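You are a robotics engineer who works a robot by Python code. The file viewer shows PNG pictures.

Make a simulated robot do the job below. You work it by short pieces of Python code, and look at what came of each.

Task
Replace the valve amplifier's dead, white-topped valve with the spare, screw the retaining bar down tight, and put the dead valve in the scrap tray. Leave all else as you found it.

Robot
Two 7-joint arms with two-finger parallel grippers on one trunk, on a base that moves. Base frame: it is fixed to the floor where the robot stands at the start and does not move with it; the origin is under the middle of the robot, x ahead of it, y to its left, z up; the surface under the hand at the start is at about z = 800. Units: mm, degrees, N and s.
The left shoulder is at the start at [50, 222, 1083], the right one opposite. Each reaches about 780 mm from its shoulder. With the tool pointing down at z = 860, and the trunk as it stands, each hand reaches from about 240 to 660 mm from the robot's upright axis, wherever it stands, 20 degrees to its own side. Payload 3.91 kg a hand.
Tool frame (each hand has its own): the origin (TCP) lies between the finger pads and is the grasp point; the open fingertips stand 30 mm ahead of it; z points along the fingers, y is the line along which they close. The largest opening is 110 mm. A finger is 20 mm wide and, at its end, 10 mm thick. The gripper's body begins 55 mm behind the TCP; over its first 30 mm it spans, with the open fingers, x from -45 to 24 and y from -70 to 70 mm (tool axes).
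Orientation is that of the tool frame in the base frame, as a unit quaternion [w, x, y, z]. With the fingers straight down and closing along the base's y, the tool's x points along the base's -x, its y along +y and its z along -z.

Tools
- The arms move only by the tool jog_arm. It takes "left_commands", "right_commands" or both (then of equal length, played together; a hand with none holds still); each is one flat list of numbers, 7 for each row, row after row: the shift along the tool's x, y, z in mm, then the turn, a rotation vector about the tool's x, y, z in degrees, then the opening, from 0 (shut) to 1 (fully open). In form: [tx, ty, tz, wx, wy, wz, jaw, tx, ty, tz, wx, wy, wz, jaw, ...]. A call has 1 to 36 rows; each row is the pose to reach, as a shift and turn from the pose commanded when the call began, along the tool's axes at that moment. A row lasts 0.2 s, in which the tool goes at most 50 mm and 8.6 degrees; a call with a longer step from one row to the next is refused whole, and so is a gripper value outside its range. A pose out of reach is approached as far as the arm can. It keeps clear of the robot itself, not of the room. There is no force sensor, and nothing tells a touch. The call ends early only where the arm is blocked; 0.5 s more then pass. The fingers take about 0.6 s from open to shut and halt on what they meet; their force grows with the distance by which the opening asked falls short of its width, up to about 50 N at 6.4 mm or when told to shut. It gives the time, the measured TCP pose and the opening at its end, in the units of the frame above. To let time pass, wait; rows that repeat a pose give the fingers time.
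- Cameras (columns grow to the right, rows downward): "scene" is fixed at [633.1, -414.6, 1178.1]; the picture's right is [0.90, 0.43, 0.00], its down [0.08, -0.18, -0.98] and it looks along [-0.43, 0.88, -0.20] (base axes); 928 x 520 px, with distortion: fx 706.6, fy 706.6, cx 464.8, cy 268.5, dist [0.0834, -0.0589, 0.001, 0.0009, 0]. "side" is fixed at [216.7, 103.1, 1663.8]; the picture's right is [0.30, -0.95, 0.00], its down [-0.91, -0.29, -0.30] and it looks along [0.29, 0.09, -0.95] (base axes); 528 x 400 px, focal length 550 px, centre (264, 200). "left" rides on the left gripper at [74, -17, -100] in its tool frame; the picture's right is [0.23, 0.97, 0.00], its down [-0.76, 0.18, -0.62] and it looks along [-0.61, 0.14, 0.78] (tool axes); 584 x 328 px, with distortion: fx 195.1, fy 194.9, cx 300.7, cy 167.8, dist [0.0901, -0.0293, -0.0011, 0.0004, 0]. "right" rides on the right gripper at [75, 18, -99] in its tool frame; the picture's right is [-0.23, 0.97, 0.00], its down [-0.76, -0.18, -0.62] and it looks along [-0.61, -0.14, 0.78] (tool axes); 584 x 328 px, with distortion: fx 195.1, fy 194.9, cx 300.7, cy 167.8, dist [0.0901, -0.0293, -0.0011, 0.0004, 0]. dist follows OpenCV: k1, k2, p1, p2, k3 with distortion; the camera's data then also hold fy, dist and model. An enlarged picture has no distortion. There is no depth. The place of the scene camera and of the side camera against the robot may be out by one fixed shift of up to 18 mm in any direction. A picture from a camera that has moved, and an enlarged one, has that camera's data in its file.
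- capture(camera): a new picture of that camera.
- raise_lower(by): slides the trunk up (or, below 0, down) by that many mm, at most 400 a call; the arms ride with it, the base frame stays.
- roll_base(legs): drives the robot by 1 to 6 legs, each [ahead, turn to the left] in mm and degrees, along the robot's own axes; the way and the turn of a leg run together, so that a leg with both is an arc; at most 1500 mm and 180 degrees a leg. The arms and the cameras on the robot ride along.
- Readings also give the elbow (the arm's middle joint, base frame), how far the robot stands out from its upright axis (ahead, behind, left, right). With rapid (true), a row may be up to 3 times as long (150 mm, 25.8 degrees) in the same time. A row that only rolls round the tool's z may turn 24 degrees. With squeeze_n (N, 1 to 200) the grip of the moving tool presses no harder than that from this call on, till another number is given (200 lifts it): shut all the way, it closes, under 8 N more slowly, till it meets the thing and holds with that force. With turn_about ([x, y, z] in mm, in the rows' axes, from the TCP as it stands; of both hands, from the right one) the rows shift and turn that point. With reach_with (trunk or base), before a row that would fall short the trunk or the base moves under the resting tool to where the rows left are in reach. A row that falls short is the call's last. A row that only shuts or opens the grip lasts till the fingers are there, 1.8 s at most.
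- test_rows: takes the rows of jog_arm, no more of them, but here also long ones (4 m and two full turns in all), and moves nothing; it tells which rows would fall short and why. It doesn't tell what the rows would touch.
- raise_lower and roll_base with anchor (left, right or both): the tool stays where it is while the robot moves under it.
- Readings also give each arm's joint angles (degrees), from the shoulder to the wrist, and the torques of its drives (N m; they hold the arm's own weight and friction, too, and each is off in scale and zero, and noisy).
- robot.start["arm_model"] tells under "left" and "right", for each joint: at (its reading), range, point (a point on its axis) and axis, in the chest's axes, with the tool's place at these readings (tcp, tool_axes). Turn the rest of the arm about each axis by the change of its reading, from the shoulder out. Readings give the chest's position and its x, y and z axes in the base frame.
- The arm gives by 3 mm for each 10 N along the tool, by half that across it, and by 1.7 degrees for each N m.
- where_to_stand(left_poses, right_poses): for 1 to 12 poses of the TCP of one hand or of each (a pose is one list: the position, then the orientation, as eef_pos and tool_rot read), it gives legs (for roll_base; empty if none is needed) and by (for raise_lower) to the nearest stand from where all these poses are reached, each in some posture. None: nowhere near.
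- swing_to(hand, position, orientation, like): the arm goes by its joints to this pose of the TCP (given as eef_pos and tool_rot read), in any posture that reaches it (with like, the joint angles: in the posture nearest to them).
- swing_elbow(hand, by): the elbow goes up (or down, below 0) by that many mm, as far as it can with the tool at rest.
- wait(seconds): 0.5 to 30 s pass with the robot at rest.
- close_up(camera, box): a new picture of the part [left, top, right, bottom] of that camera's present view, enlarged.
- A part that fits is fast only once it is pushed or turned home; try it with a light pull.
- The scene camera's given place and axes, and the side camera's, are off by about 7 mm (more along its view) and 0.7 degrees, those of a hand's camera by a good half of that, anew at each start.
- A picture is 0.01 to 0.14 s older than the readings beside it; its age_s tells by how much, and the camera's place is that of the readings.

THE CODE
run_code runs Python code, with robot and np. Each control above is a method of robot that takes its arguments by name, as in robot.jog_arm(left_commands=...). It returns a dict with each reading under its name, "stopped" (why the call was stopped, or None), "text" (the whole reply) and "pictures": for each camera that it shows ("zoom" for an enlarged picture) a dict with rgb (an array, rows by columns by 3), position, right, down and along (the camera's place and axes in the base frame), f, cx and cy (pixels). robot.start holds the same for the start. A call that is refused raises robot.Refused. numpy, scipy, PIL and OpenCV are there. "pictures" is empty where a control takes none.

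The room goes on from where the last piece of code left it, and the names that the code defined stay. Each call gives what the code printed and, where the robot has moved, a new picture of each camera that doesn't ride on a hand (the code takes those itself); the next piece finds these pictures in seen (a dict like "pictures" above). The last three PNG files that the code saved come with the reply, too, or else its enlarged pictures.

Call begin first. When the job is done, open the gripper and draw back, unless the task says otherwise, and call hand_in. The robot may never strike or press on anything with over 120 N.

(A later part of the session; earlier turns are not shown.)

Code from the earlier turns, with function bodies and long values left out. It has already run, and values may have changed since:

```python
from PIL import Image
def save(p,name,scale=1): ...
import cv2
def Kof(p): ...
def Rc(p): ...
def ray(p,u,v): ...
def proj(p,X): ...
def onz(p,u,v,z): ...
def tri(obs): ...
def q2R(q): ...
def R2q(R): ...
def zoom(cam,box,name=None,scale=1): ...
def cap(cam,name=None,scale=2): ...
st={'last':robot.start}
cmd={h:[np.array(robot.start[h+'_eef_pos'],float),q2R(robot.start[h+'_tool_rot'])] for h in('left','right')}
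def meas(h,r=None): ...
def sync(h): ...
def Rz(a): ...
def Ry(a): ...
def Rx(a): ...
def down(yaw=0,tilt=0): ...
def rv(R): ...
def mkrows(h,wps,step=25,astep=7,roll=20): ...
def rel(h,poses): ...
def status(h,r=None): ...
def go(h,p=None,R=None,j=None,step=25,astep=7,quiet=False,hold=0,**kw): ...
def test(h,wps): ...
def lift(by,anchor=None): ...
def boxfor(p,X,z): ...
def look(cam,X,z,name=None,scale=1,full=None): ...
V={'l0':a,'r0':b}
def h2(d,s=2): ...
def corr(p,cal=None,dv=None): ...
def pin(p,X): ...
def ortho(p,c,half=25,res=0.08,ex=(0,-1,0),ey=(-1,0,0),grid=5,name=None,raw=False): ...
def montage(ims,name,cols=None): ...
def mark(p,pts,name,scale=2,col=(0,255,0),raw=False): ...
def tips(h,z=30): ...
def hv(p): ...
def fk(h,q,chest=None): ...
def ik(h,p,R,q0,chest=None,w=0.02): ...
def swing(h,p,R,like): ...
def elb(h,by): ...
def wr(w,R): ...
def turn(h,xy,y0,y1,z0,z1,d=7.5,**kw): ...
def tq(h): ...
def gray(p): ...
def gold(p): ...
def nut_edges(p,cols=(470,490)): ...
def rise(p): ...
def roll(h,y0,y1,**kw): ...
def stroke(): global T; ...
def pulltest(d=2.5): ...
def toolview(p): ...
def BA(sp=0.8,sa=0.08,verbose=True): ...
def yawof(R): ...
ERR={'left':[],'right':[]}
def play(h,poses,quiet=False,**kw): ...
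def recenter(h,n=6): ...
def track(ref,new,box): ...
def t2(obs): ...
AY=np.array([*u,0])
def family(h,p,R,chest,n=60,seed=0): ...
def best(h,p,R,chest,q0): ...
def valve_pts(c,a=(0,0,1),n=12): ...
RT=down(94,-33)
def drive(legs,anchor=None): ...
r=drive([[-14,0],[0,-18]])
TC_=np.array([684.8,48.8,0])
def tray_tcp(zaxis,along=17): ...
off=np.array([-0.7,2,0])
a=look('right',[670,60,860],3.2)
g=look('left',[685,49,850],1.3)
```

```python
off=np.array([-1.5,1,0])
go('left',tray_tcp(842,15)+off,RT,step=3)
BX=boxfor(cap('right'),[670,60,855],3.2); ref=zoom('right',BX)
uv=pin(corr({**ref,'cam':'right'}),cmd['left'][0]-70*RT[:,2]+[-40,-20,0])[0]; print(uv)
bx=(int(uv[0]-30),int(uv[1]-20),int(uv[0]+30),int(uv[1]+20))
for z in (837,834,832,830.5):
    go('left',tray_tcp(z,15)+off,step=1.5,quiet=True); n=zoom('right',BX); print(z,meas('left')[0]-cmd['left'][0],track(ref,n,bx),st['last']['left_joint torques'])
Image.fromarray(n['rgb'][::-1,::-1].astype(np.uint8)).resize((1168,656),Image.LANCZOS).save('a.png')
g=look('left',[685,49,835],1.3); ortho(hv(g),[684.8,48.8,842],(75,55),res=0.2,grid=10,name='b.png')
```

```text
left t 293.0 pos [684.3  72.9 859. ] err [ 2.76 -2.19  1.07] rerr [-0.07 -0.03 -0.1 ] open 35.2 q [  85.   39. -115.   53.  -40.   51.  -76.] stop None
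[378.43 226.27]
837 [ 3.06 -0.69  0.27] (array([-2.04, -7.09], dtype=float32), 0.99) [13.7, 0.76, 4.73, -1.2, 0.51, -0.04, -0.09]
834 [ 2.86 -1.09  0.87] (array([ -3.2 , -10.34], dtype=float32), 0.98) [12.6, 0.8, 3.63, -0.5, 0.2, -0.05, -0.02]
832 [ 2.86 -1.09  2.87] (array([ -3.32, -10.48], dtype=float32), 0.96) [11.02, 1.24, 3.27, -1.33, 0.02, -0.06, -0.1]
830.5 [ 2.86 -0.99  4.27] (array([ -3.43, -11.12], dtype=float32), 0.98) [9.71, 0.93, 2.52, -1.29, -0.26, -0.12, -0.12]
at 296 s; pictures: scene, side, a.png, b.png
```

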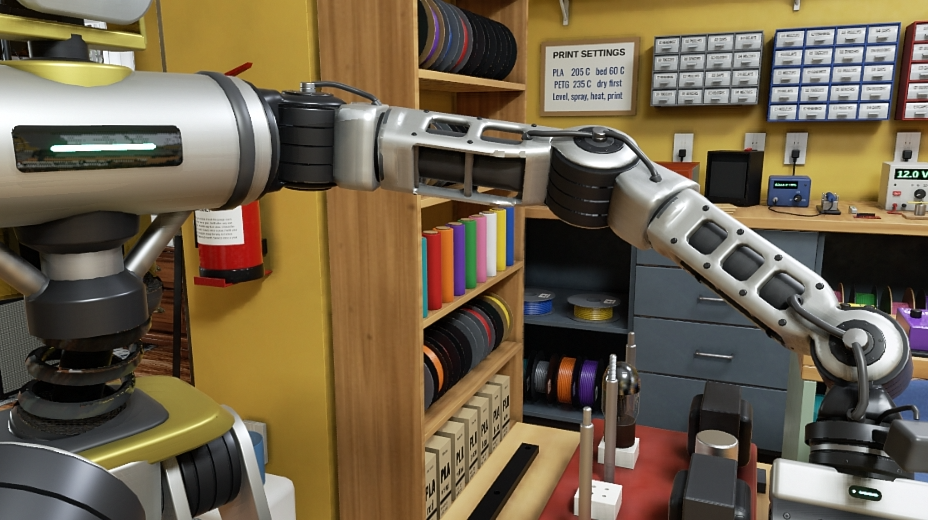

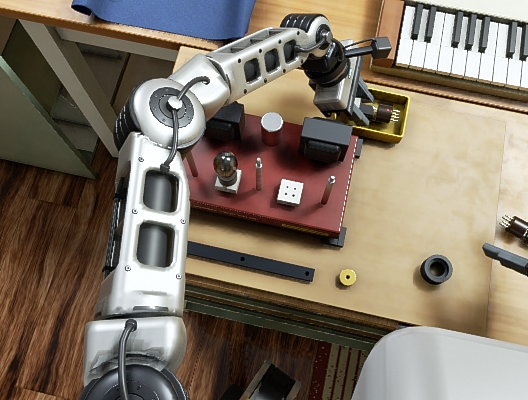

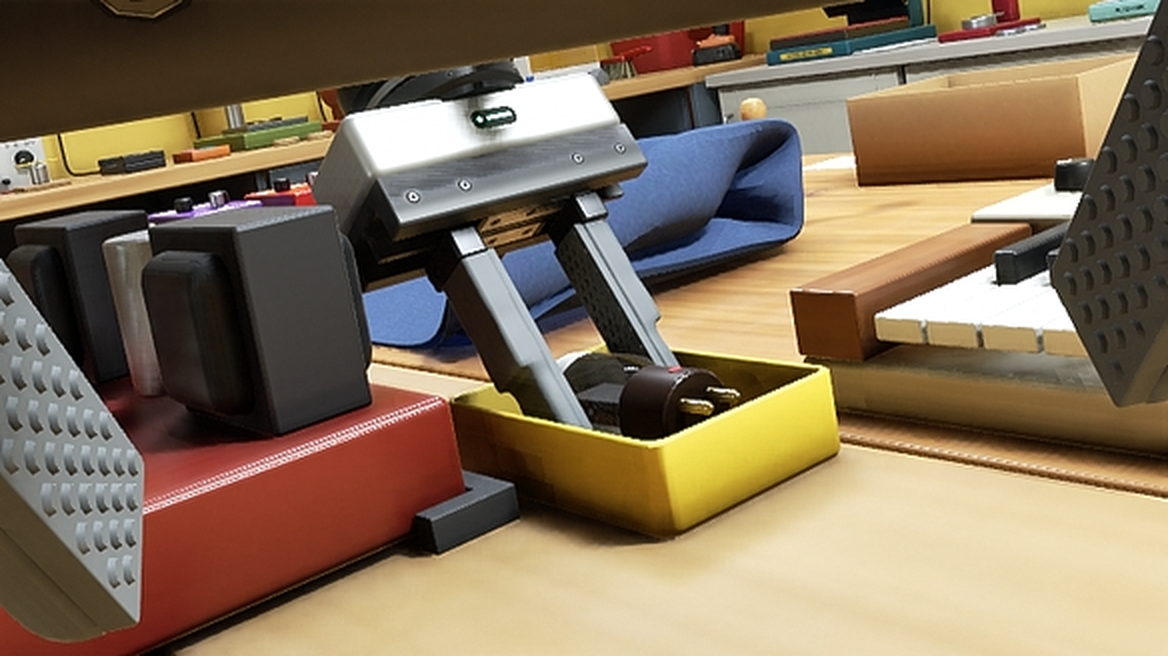

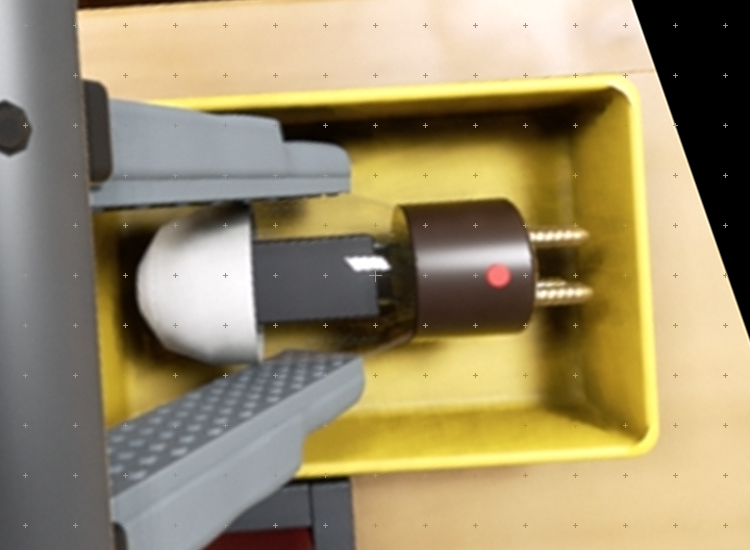

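```python
go('left',tray_tcp(834.3,15)+off,step=1.5,quiet=True)
go('left',j=0.385,hold=3)
g=look('left',[685,49,835],1.3); I1=ortho(hv(g),[684.8,48.8,842],(75,55),res=0.2,grid=10)
go('left',tray_tcp(875,15)+off,step=5,quiet=True)
go('left',tray_tcp(960,15)+off,step=15)
g=look('left',[685,49,835],2.5); I2=ortho(hv(g),[684.8,48.8,842],(75,55),res=0.2,grid=10); montage([I1,I2],'a.png')
ERR['left']=ERR['left'][-2:]
go('left',tray_tcp(1040,15),step=25,quiet=True)
go('left',[500,170,1080],down(94,0),j=0.6)
```

```text
left t 298.1 pos [684.2  73.  848.9] err [ 2.66 -2.09 -1.33] rerr [-0.05 -0.05 -0.18] open 41.7 q [  84.   39. -114.   52.  -40.   51.  -77.] stop None
left t 301.8 pos [684.1  74.4 976.2] err [ 2.56 -0.69  0.27] rerr [-0.05 -0.05 -0.18] open 41.7 q [  99.   44. -116.   62.  -44.   59.  -66.] stop None
left t 305.3 pos [ 504.2  171.6 1080. ] err [4.2 1.6 0. ] rerr [-0.32 -0.17 -0.19] open 66.0 q [ 133.   64. -122.  111.  -71.   90.  -26.] stop None
at 305 s; pictures: scene, side, a.png
```

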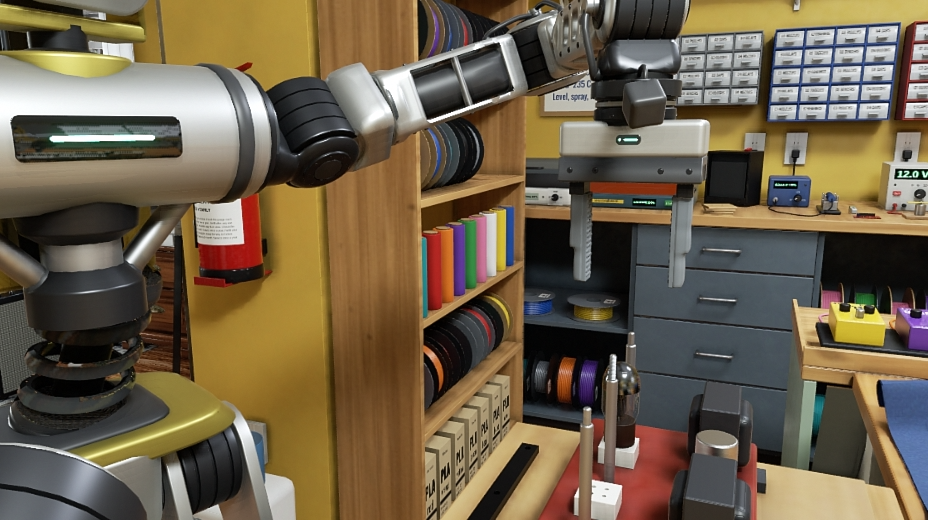

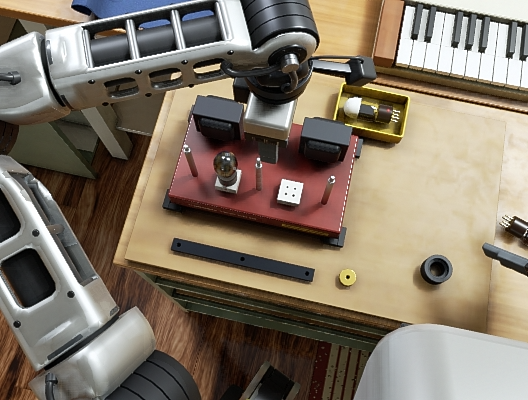

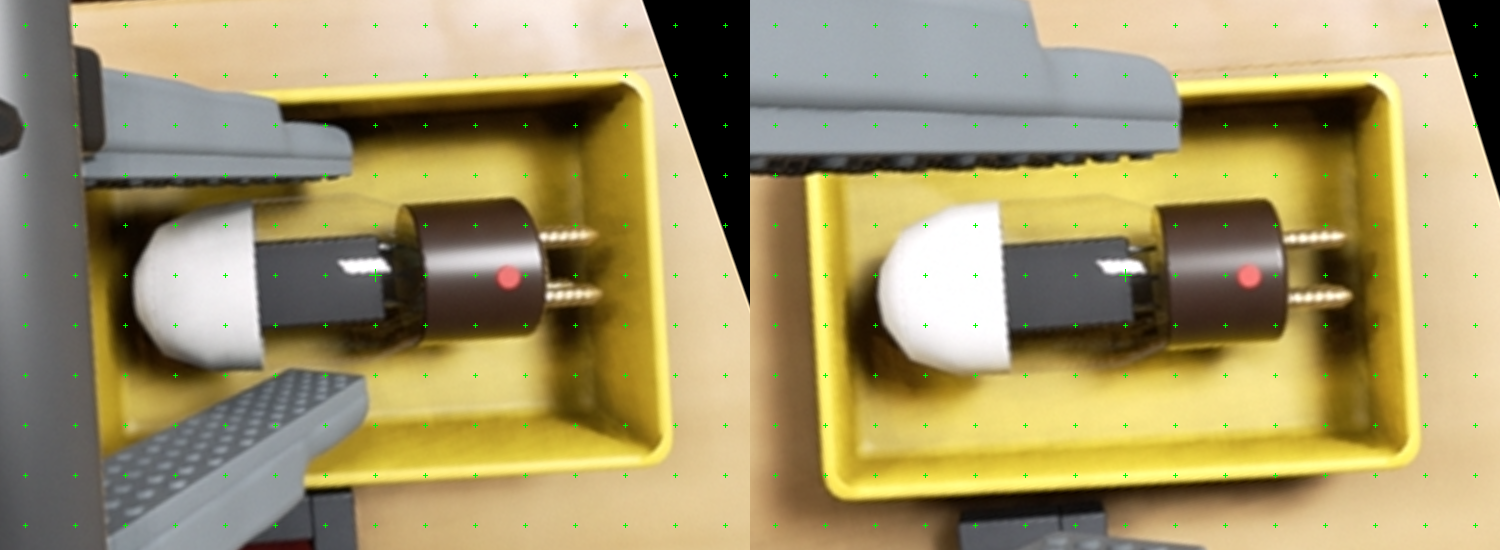

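```python
go('right',[470,-260,1020],down(45,10),quiet=True)
go('right',[380,-330,1020],down(0,0),quiet=True)
r=drive([[0,17.3]]); b=r['robot x, y, heading']
r=drive([[-b[0]+5,0]]); print(r['text'])
SP=np.array([552.,-264.9,818.]); SYAW=-104.2
RP=down(SYAW,-35)
q,e,m,el=best('right',SP-20.5*RP[:,2],RP,np.array(r['chest position']),np.array([90,45,-95,70,95,-60,150.])); print(q,e,m,el)
for ps in (60,90):
    R=down(ps,55); print(best('right',np.array([451,-114,877])-20.5*R[:,2],R,np.array(r['chest position']),np.array([90,45,-95,100,95,-40,-40.])))
```

```text
base [ 37.3  -2.2 -17.3] [38.5  0.6 -0.3] None
left t 310.2 pos [ 430.8  303.3 1080.6] err [0.16 2.74 0.6 ] rerr [-0.35  0.1   0.44] open 66.0 q [ 132.   65. -122.  112.  -72.   90.  -26.] stop None
right t 310.2 pos [ 463.  -210.8 1018.3] err [ 0.93  1.88 -1.7 ] rerr [-0.23 -0.03  0.49] open 110.0 q [ 97.  51. -92. 108.  95. -92.  40.] stop None
base [38.5  0.6 -0.3] [ 8.5  1.4 -0.3] None
left t 311.6 pos [ 397.1  303.5 1079.7] err [-3.54  2.14 -0.3 ] rerr [-0.35  0.1   0.44] open 66.0 q [ 132.   65. -122.  112.  -72.   90.  -26.] stop None
right t 311.6 pos [ 429.6 -210.6 1019.5] err [-2.47  1.28 -0.5 ] rerr [-0.23 -0.03  0.49] open 110.0 q [ 97.  51. -92. 108.  95. -92.  40.] stop None
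clock: 311.6
left_eef_pos: [397.1, 303.5, 1079.7]
left_tool_rot: [0.003, 0.826, -0.563, 0.001]
left_opening: 66.0
left_joint angles: [132.2, 64.6, -122.2, 111.6, -71.6, 90.0, -26.4]
left_joint torques: [8.17, -4.39, 5.24, -1.46, -0.05, 0.05, -0.05]
left_elbow: [168.3, 481.0, 1263.1]
right_eef_pos: [429.6, -210.6, 1019.5]
right_tool_rot: [0.0, -0.152, 0.988, -0.002]
right_opening: 110.0
right_joint angles: [97.0, 51.1, -92.3, 108.5, 95.0, -91.7, 39.8]
right_joint torques: [11.81, -2.64, 6.96, -0.46, 0.06, -0.07, 0.17]
right_elbow: [256.3, -443.4, 1197.4]
trunk travel left (down, up): [-417.0, 66.0]
robot x, y, heading: [8.5, 1.4, -0.3]
stands out: [471.0, 293.0, 554.0, 503.0]
chest position: [6.5, 0.4, 1175.3]
chest axes: [[1.0, -0.0017, -0.0004], [0.0017, 1.0, 0.0], [0.0004, 0.0, 1.0]]
[ 64.67  47.25 -82.89  60.45 116.89 -59.08 102.18] 0.00012206480124460506 47.10893223955668 [ 253.33 -426.89 1084.86]
(array([ 66.38,  61.47, -97.66, 112.62,  80.24, -14.23, -14.61]), np.float64(0.0027476721883279384), np.float64(31.381281231257987), array([ 201.6 , -473.83, 1108.9 ]))
(array([ 60.23,  53.08, -82.21,  91.44, 128.35, -48.89, -79.81]), np.float64(0.00012872791332013727), np.float64(35.65300756246239), array([ 226.79, -447.84, 1081.02]))
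at 312 s; pictures: scene, side
```

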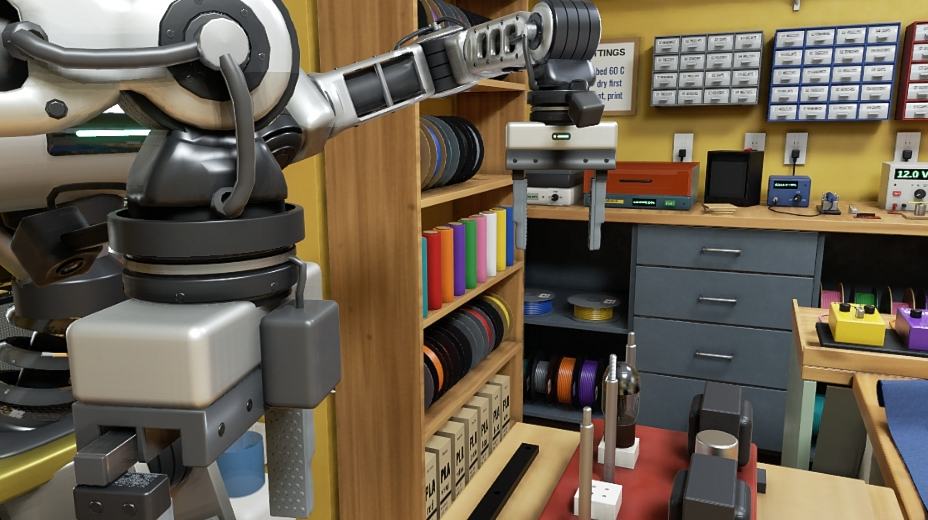

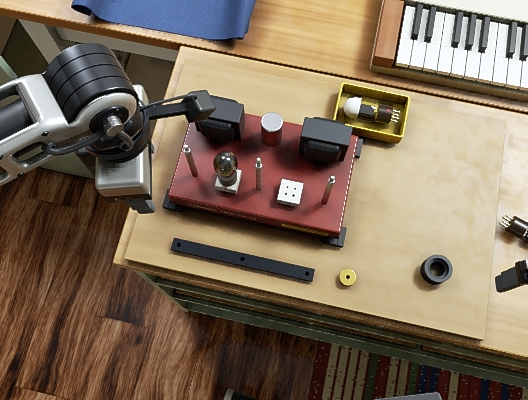

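```python
ERR['right'].clear()
go('right',[480,-230,980],down(0))
go('right',None,down(-50),quiet=True); go('right',None,down(SYAW))
zp=RP[:,2]
go('right',SP-20.5*zp+[0,0,110],RP,j=0.55)
g1=look('right',SP,3); 
go('right',SP-20.5*zp+[0,0,80],RP,step=10)
recenter('right',5)
go('right',SP-20.5*zp+[0,0,55],RP,step=10)
g=look('right',SP,2)
ax=np.array([np.cos(np.radians(SYAW)),np.sin(np.radians(SYAW)),0]); ay=np.cross([0,0,1],ax)
ortho(hv(g),SP,(70,35),res=0.12,ex=ax,ey=-ay,name='a.png'); save(g,'b.png',1.5)
```

```text
right t 312.6 pos [ 476.5 -229.7  979.8] err [-3.5  0.3 -0.2] rerr [ 0.11 -0.23  0.34] open 110.0 q [ 92.  48. -94.  96.  91. -87.  48.] stop None
right t 314.6 pos [ 477.8 -230.6  978.8] err [-2.2 -0.6 -1.2] rerr [-0.23  0.11  0.39] open 110.0 q [ 92.  48. -95.  96.  91. -87. 152.] stop None
right t 316.0 pos [ 548.  -275.1  942.2] err [-1.12  1.2  -2.59] rerr [ 0.12 -0.16  0.62] open 60.2 q [ 74.  53. -81.  72. 114. -67. 113.] stop None
right t 317.1 pos [ 546.1 -275.1  914.3] err [-3.02  1.2  -0.49] rerr [-0.03 -0.14  0.61] open 60.2 q [ 71.  52. -81.  70. 114. -65. 111.] stop None
recenter right [-2.47  0.34 -1.04 -0.04 -0.1   0.46] [0.81 0.76 0.84 0.14 0.12 0.12]
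right t 318.2 pos [ 549.8 -273.4  889.4] err [ 0.68  2.9  -0.39] rerr [-0.21 -0.28  0.05] open 60.2 q [ 71.  51. -84.  68. 116. -62. 109.] stop None
at 318 s; pictures: scene, side, a.png, b.png
```

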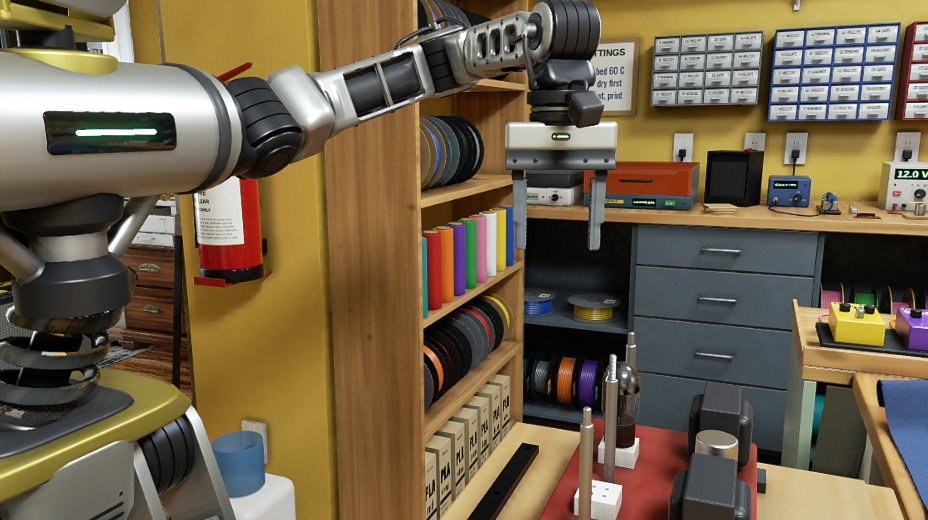

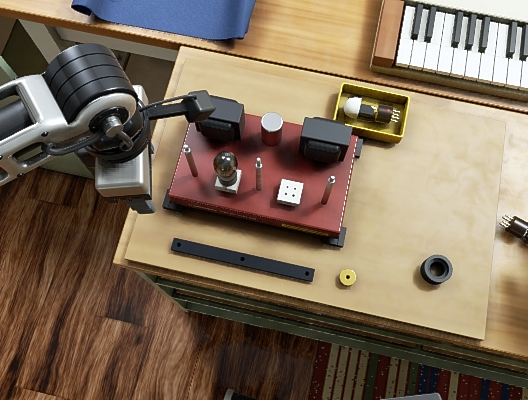

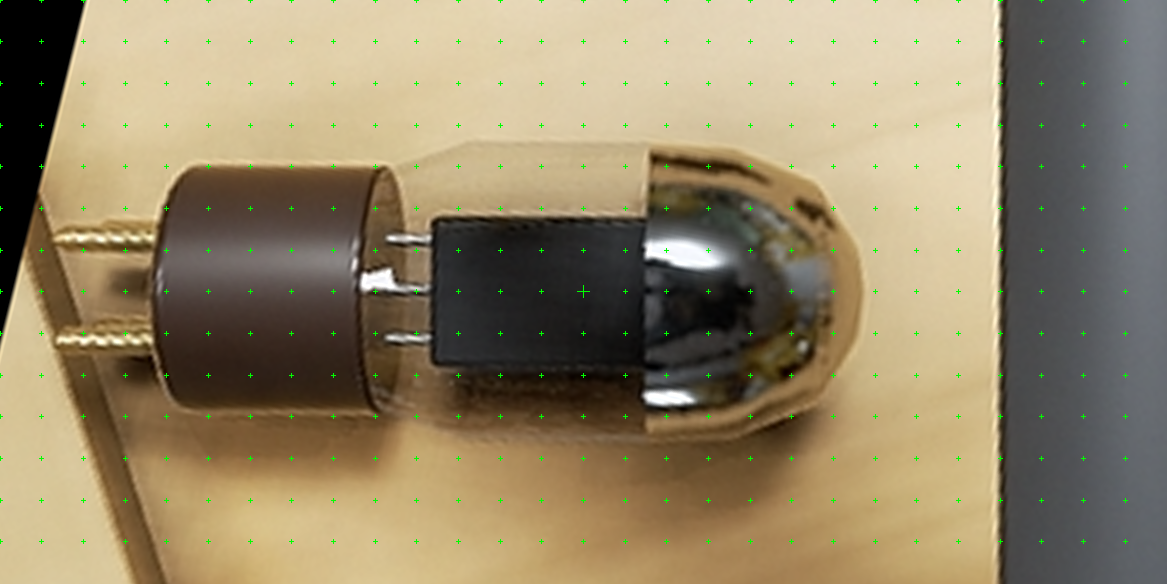

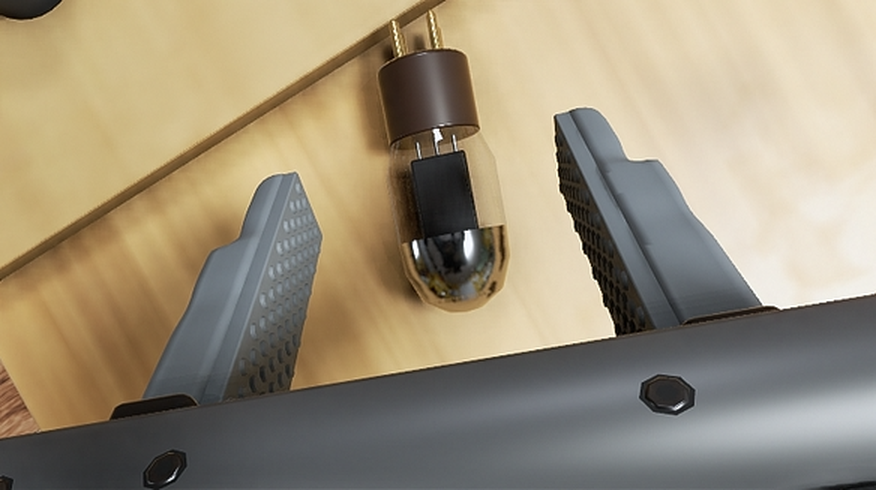

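```python
go('right',SP-20.5*zp+[0,0,15],RP,step=8,quiet=True)
go('right',SP-20.5*zp,RP,step=3)
g=look('right',SP,1.5); I1=ortho(hv(g),SP,(70,35),res=0.2,ex=ax,ey=-ay)
go('right',j=0.0,hold=3,squeeze_n=18); tq('right')
g=look('right',SP,1.5); I2=ortho(hv(g),SP,(70,35),res=0.2,ex=ax,ey=-ay)
go('right',SP-20.5*zp+[0,0,20],RP,step=4,quiet=True)
go('right',SP-20.5*zp+[0,0,120],RP,step=15)
g=look('right',SP+[0,0,120],1.5); I3=ortho(hv(g),SP+[0,0,120],(70,35),res=0.2,ex=ax,ey=-ay)
montage([I1,I2,I3],'a.png',2)
```

```text
right t 321.0 pos [ 551.2 -275.4  833.6] err [ 2.08  0.9  -1.19] rerr [-0.21 -0.28  0.05] open 60.2 q [ 65.  47. -83.  60. 116. -59. 102.] stop None
right t 323.5 pos [ 551.1 -275.5  833.5] err [ 1.98  0.8  -1.29] rerr [-0.21 -0.28  0.05] open 34.9 q [ 65.  47. -83.  60. 116. -59. 102.] stop None
   tq [13.38, 1.0, 6.14, 1.03, 0.54, 0.03, 0.16]
right t 326.8 pos [ 550.5 -273.6  954.7] err [ 1.38  2.7  -0.09] rerr [-0.21 -0.28  0.05] open 34.9 q [ 77.  54. -82.  72. 115. -68. 115.] stop None
at 327 s; pictures: scene, side, a.png
```

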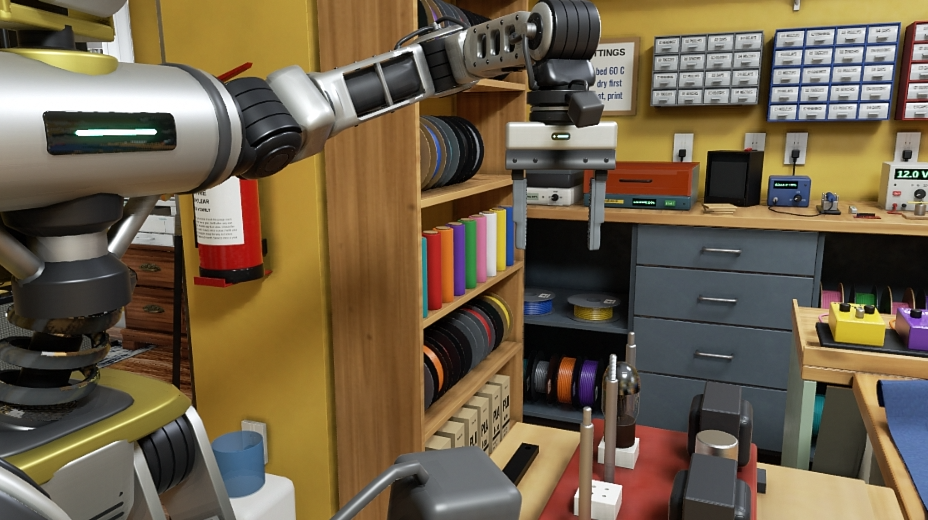

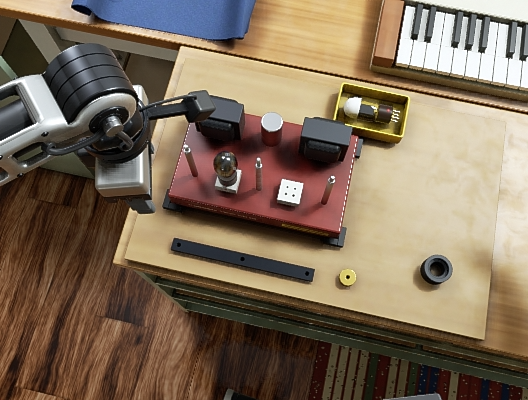

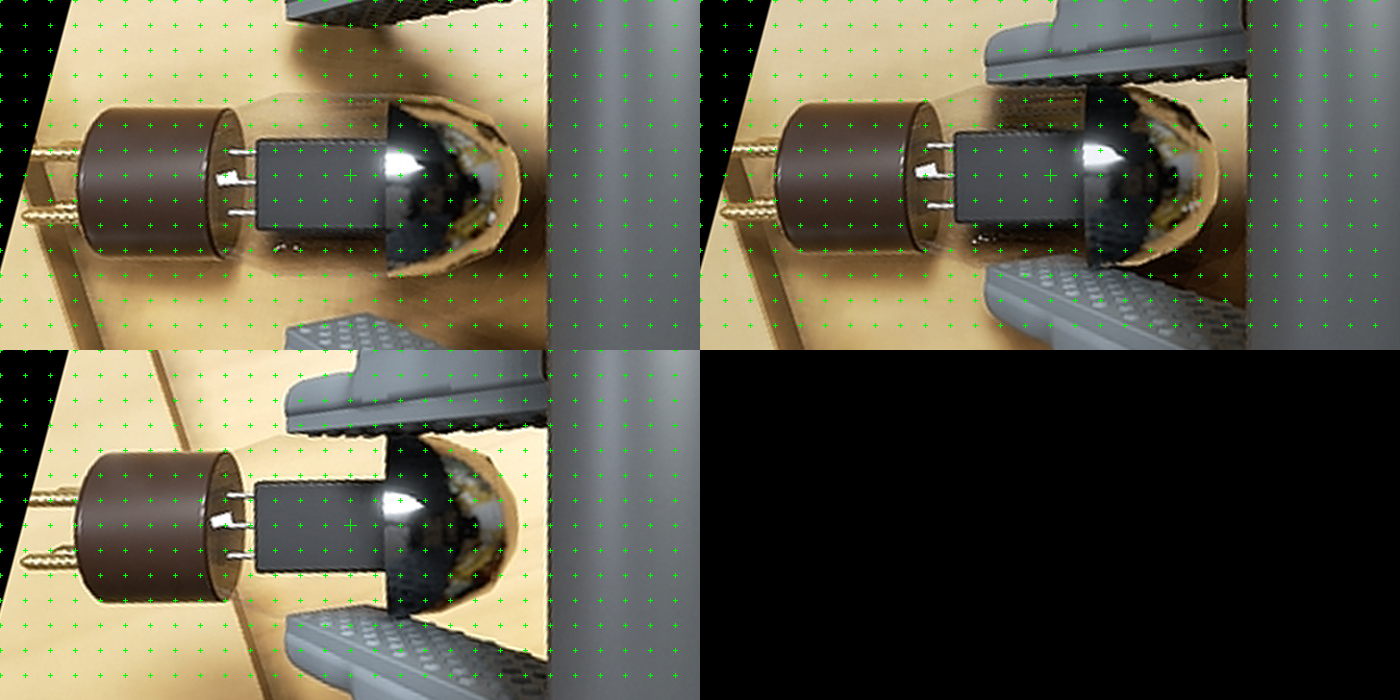

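```python
RING=np.array([451.1,-114.1,835.])
montage([ortho(V['r3'],RING,30,res=0.12),ortho(V['r4'],RING,30,res=0.12),ortho(V['s1'],RING,30,res=0.12)],'c.png')
go('right',[480,-220,1000],down(SYAW,0),quiet=True)
roll('right',SYAW,80,quiet=True)
RR=down(80,55); zr=RR[:,2]
def ring_tcp(zb): return np.array([RING[0],RING[1],zb+49])-20.5*zr
go('right',ring_tcp(930),RR)
go('right',ring_tcp(870),RR,step=12)
go('left',[330,150,1060],down(30,0),quiet=True)
test('left',[([370,0,990],down(-45,45))])
g=look('right',RING+[0,0,40],1.4,'a.png',1.5)
s=look('side',RING+[0,0,40],5,'b.png',1.5)
```

```text
right t 333.4 pos [ 449.3 -129.   989.4] err [ 1.12  1.64 -1.36] rerr [-0.22  0.15 -0.09] open 34.9 q [ 69.  61. -78. 108. 119. -45. -53.] stop None
right t 334.8 pos [ 447.8 -128.2  930.4] err [-0.38  2.44 -0.36] rerr [-0.22  0.15 -0.09] open 34.9 q [ 61.  59. -79. 104. 118. -41. -60.] stop None
every row is in reach
at 338 s; pictures: scene, side, c.png, a.png, b.png
```

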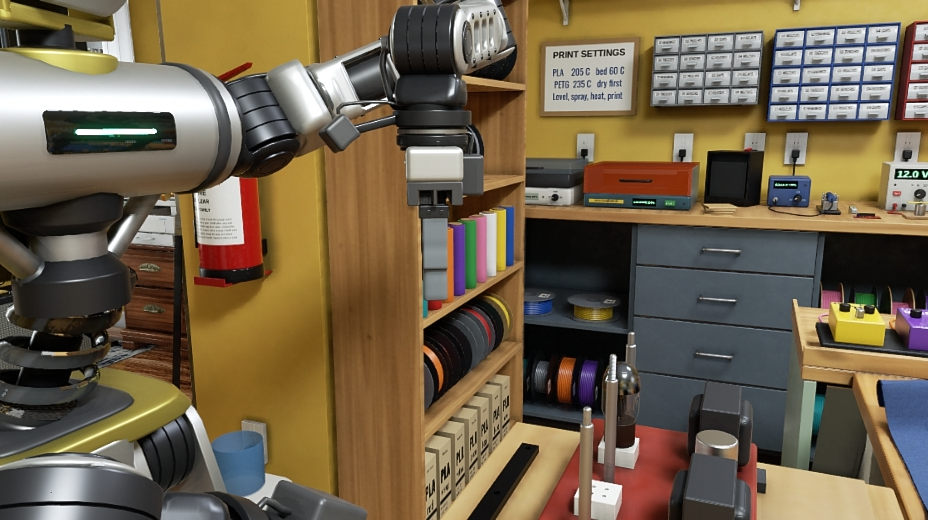

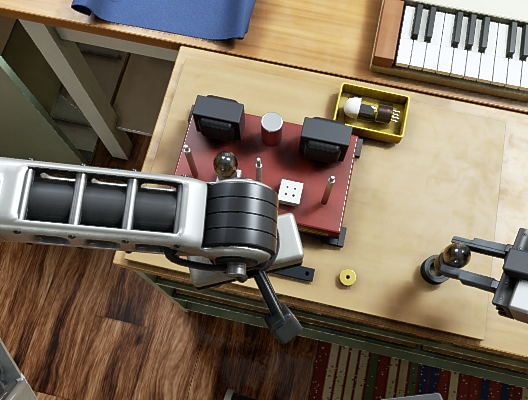

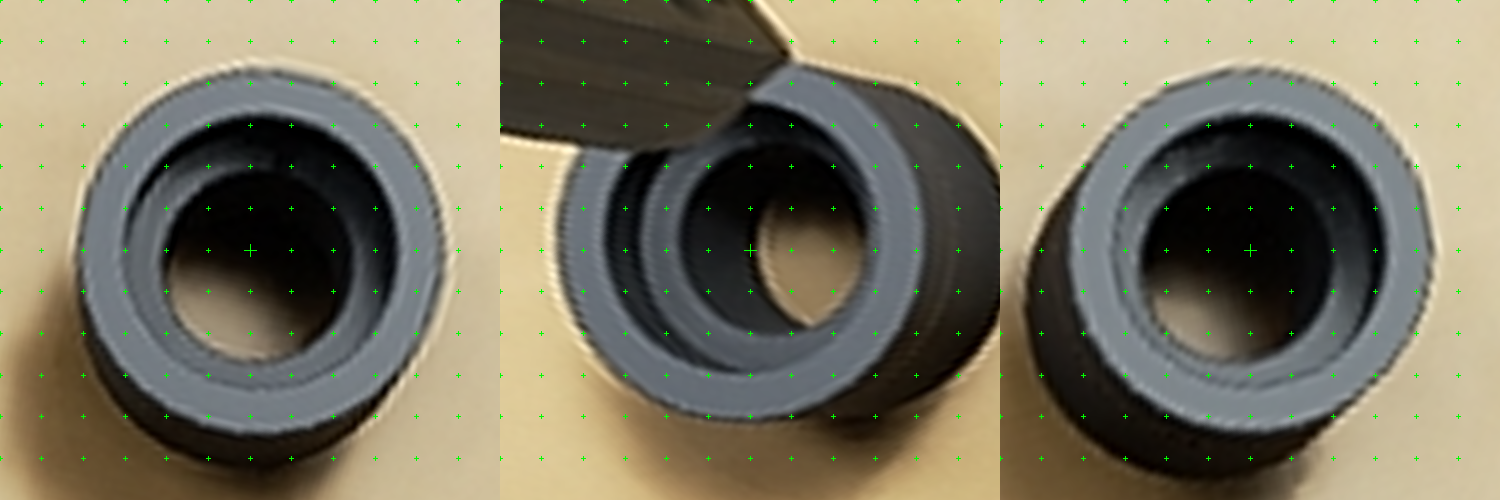

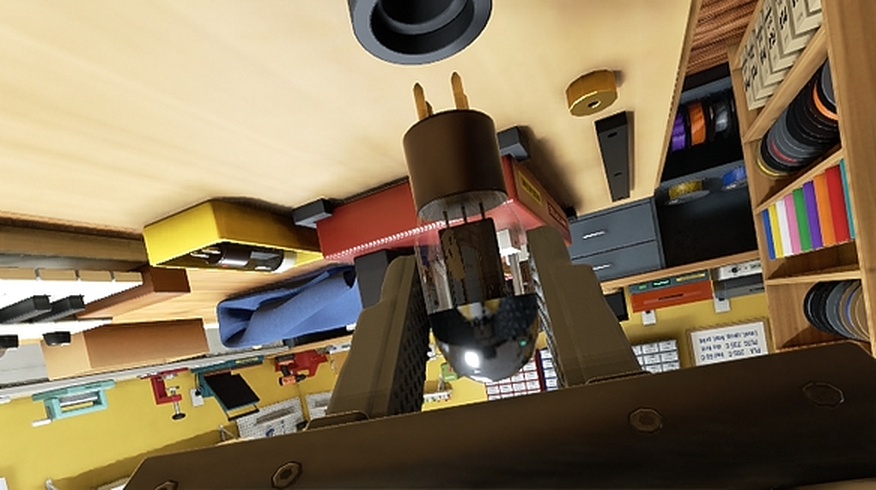

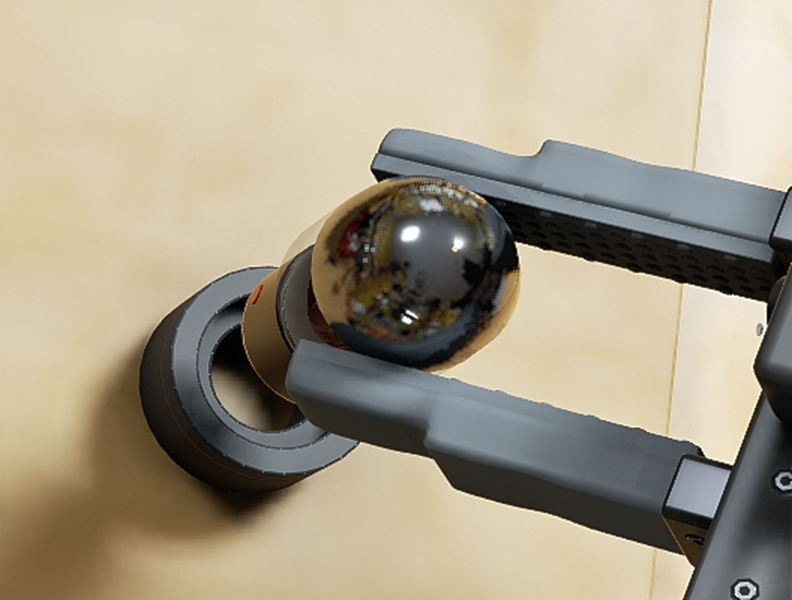

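```python
ERR['left'].clear()
test('left',[([350,20,1000],down(-50,30)),([365,-20,910],down(-50,48))])
go('left',[350,40,1010],down(-50,25),j=1.0)
go('left',[365,-15,915],down(-50,46),step=15)
go('right',ring_tcp(853),RR,step=5)
def vortho(p,c,half=(30,35),res=0.1,grid=5):
    d=np.array(c)-corr(p)['position']; d[2]=0; d/=np.linalg.norm(d); ex=np.array([d[1],-d[0],0])
    return ortho(p,c,half,res=res,ex=ex,ey=(0,0,-1),grid=grid),ex
gl=look('left',RING+[0,0,25],4); gr=look('right',RING+[0,0,25],2.2)
I1,e1=vortho(gl,RING+[0,0,20],(30,40)); I2,e2=vortho(gr,RING+[0,0,20],(30,40)); montage([I1,I2],'a.png'); print(e1,e2)
```

```text
every row is in reach
left t 340.5 pos [ 345.6   41.3 1009.5] err [-4.4  1.3 -0.5] rerr [-0.45 -0.14  0.24] open 110.0 q [ 111.   36. -109.  134. -103.   57. -127.] stop None
left t 342.4 pos [365.  -12.5 918.4] err [0.  2.5 3.4] rerr [-0.34  0.21  0.11] open 110.0 q [  84.   32. -114.  130. -159.   52. -104.] stop None
right t 343.7 pos [ 448.3 -129.8  912.6] err [ 0.12  0.84 -1.16] rerr [-0.21  0.29 -0.01] open 34.9 q [ 59.  58. -79. 102. 119. -40. -63.] stop None
[-0.71 -0.7   0.  ] [ 0.97 -0.26  0.  ]
at 344 s; pictures: scene, side, a.png
```

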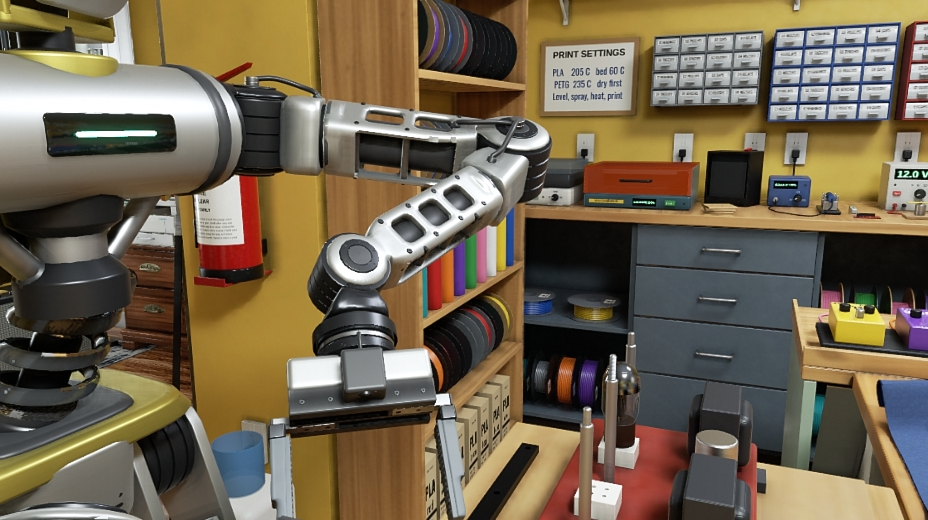

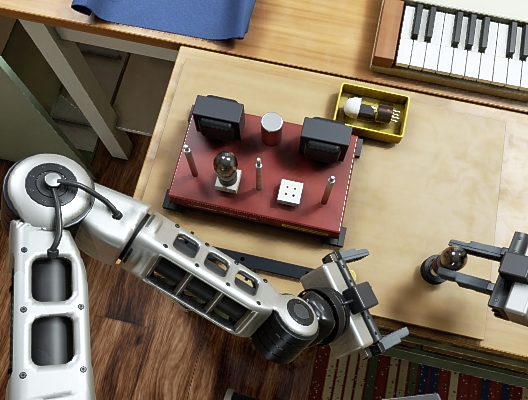

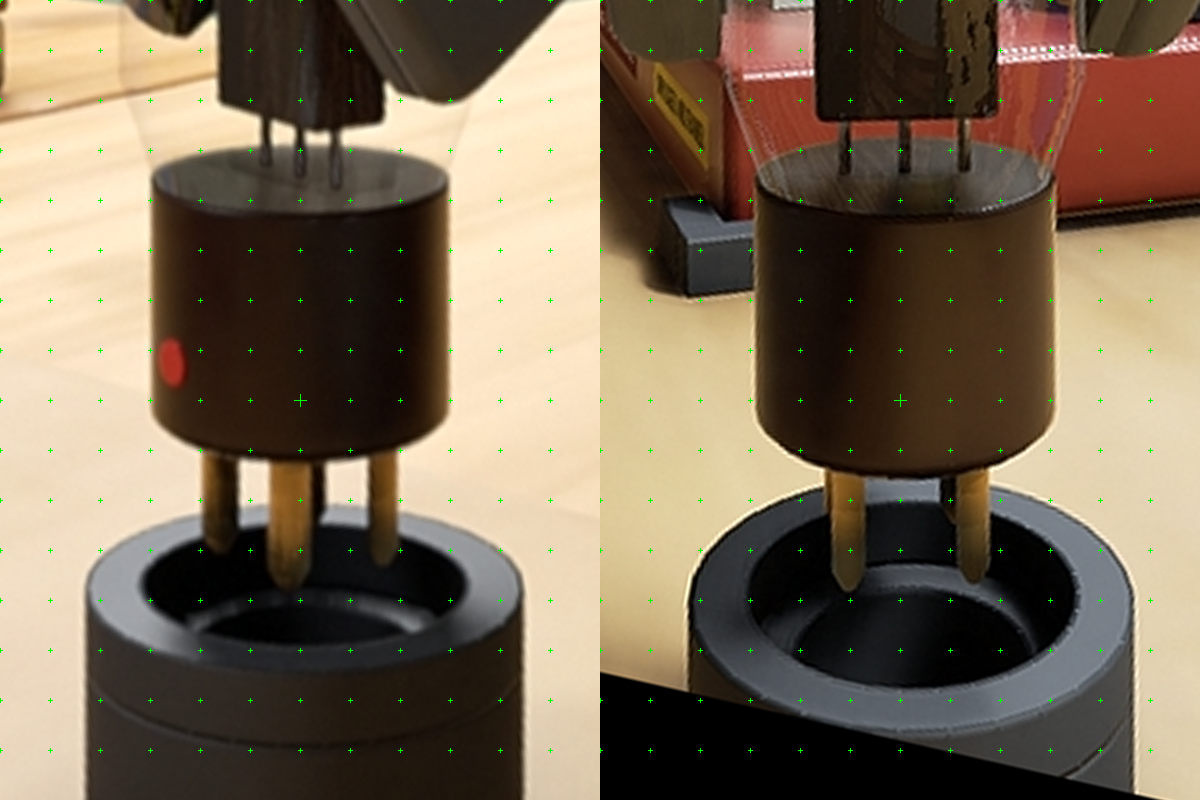

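```python
ro=np.array([0.4,-0.9,0])
def ringviews(name):
    gl=look('left',RING+[0,0,15],4); gr=look('right',RING+[0,0,15],2.2)
    I1,e1=vortho(gl,RING+[0,0,10],(30,30)); I2,e2=vortho(gr,RING+[0,0,10],(30,30)); montage([I1,I2],name)
go('right',ring_tcp(845)+ro,RR,step=2); tq('right'); ringviews('a.png')
```

```text
right t 345.1 pos [ 449.4 -130.9  907. ] err [0.82 0.64 1.24] rerr [-0.22  0.15 -0.09] open 34.9 q [ 58.  58. -78. 101. 119. -40. -64.] stop None
   tq [11.25, 0.87, 7.2, 2.16, 0.46, 0.36, 0.21]
at 345 s; pictures: scene, side, a.png
```

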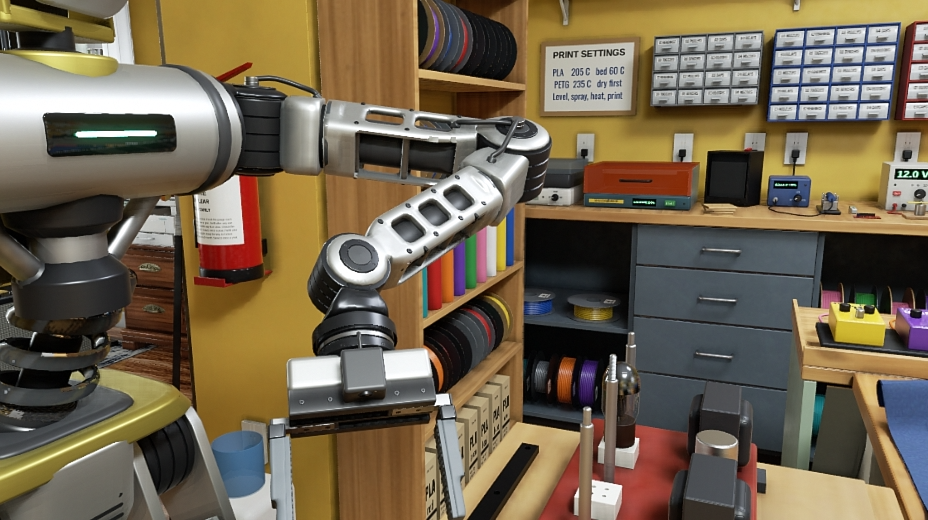

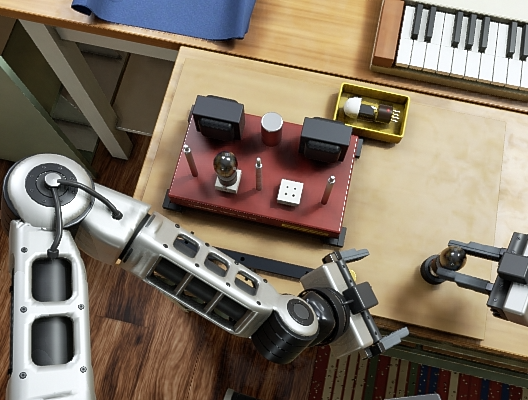

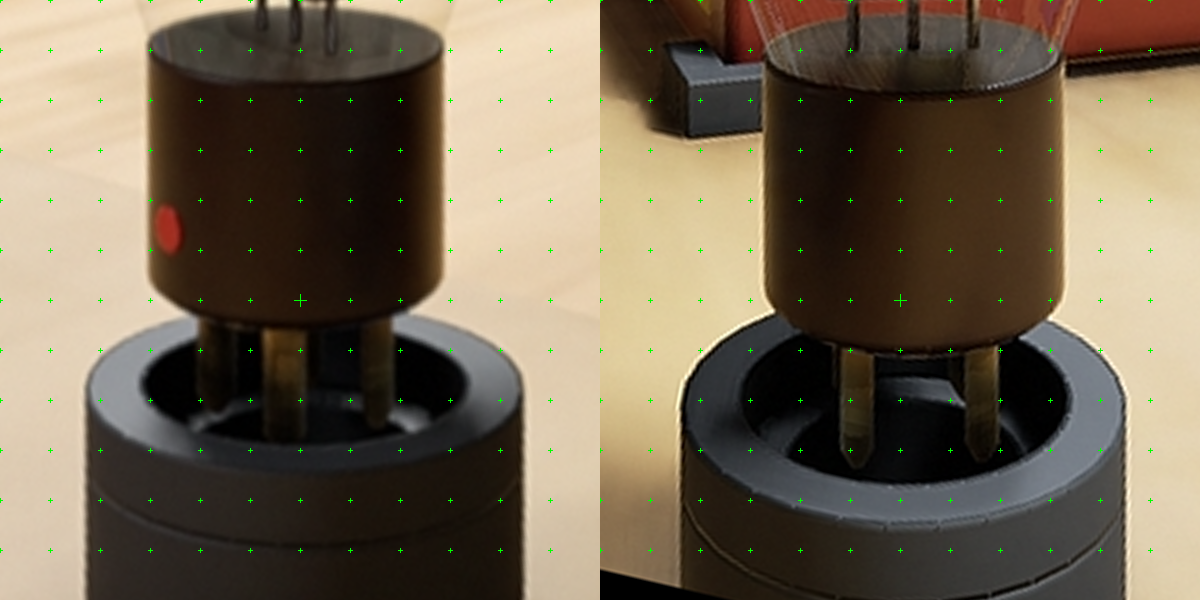

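```python
ro=np.array([-0.4,-1.0,0])
go('right',ring_tcp(837)+ro,RR,step=2); tq('right'); ringviews('a.png')
```

```text
right t 346.6 pos [ 448.8 -131.1  898.8] err [1.02 0.54 1.04] rerr [-0.21  0.22  0.13] open 34.9 q [ 57.  57. -78. 100. 119. -40. -65.] stop None
   tq [10.6, 1.81, 7.37, 2.65, 0.53, 0.35, 0.17]
at 347 s; pictures: scene, side, a.png
```

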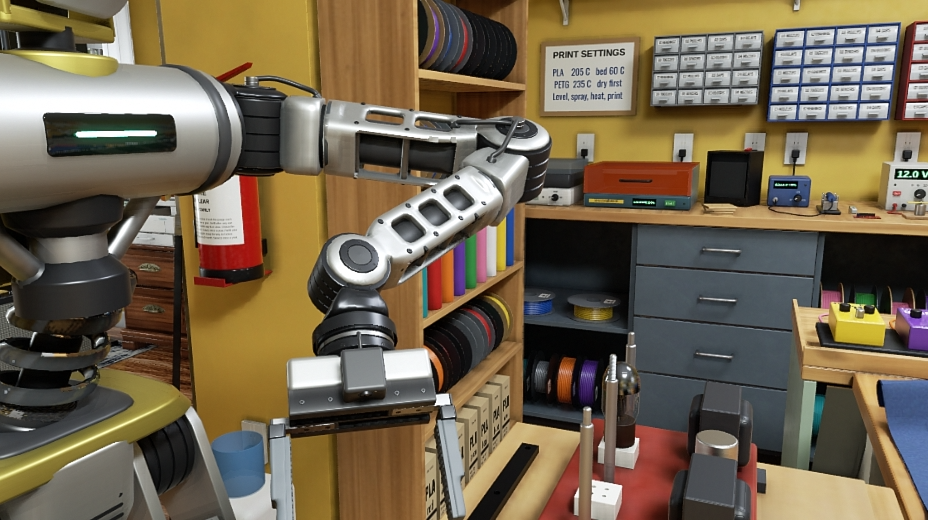

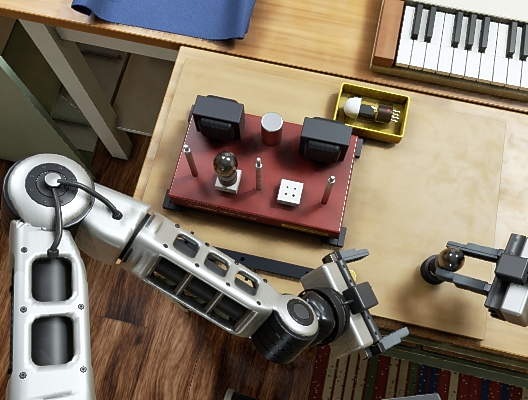

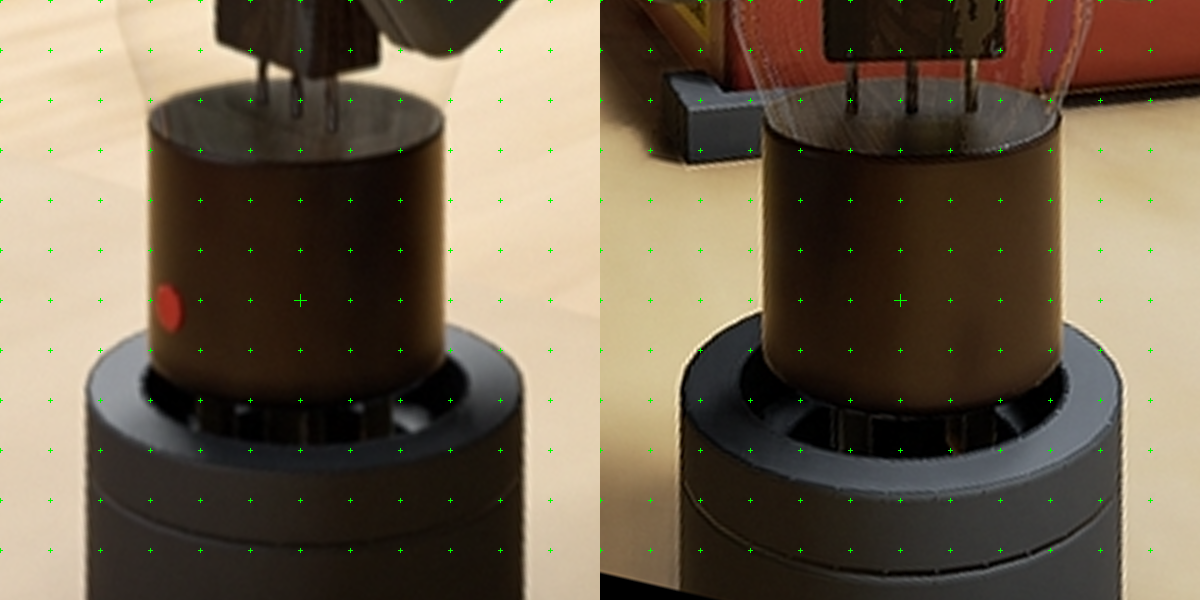

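```python
ro=np.array([-1.1,-1.0,0])
BX=boxfor(cap('left'),RING+[0,0,15],4); ref=zoom('left',BX)
def redpos(p):
    a=np.asarray(p['rgb']).astype(float); m=((a[...,0]>110)&(a[...,1]<0.45*a[...,0])&(a[...,2]<0.45*a[...,0])).astype(np.uint8)
    n,l,s,c=cv2.connectedComponentsWithStats(m); return [(c[i].round(1),int(s[i,4])) for i in range(1,n) if 15<s[i,4]<3000]
print(redpos(ref))
for z in (833,829,826.5,825):
    go('right',ring_tcp(z)+ro,RR,step=1.5,quiet=True); n=zoom('left',BX); print(z,meas('right')[0]-cmd['right'][0],redpos(n),st['last']['right_joint torques'])
ringviews('a.png')
```

```text
[(array([336.5, 149.3]), 67)]
833 [-0.28  0.64 -0.06] [(array([335.9, 134.8]), 72)] [10.53, 1.27, 7.47, 2.22, 0.63, 0.29, 0.12]
829 [0.02 1.44 0.44] [(array([337.9, 127.2]), 35)] [10.47, 0.87, 7.2, 2.34, 0.54, 0.35, 0.12]
826.5 [2.82 2.84 1.64] [] [9.64, 1.08, 6.05, 3.0, 0.41, 0.14, 0.23]
825 [2.52 2.64 3.04] [(array([341.5, 124.8]), 19)] [8.94, 1.62, 4.55, 1.79, 0.08, -0.41, 0.18]
at 350 s; pictures: scene, side, a.png
```

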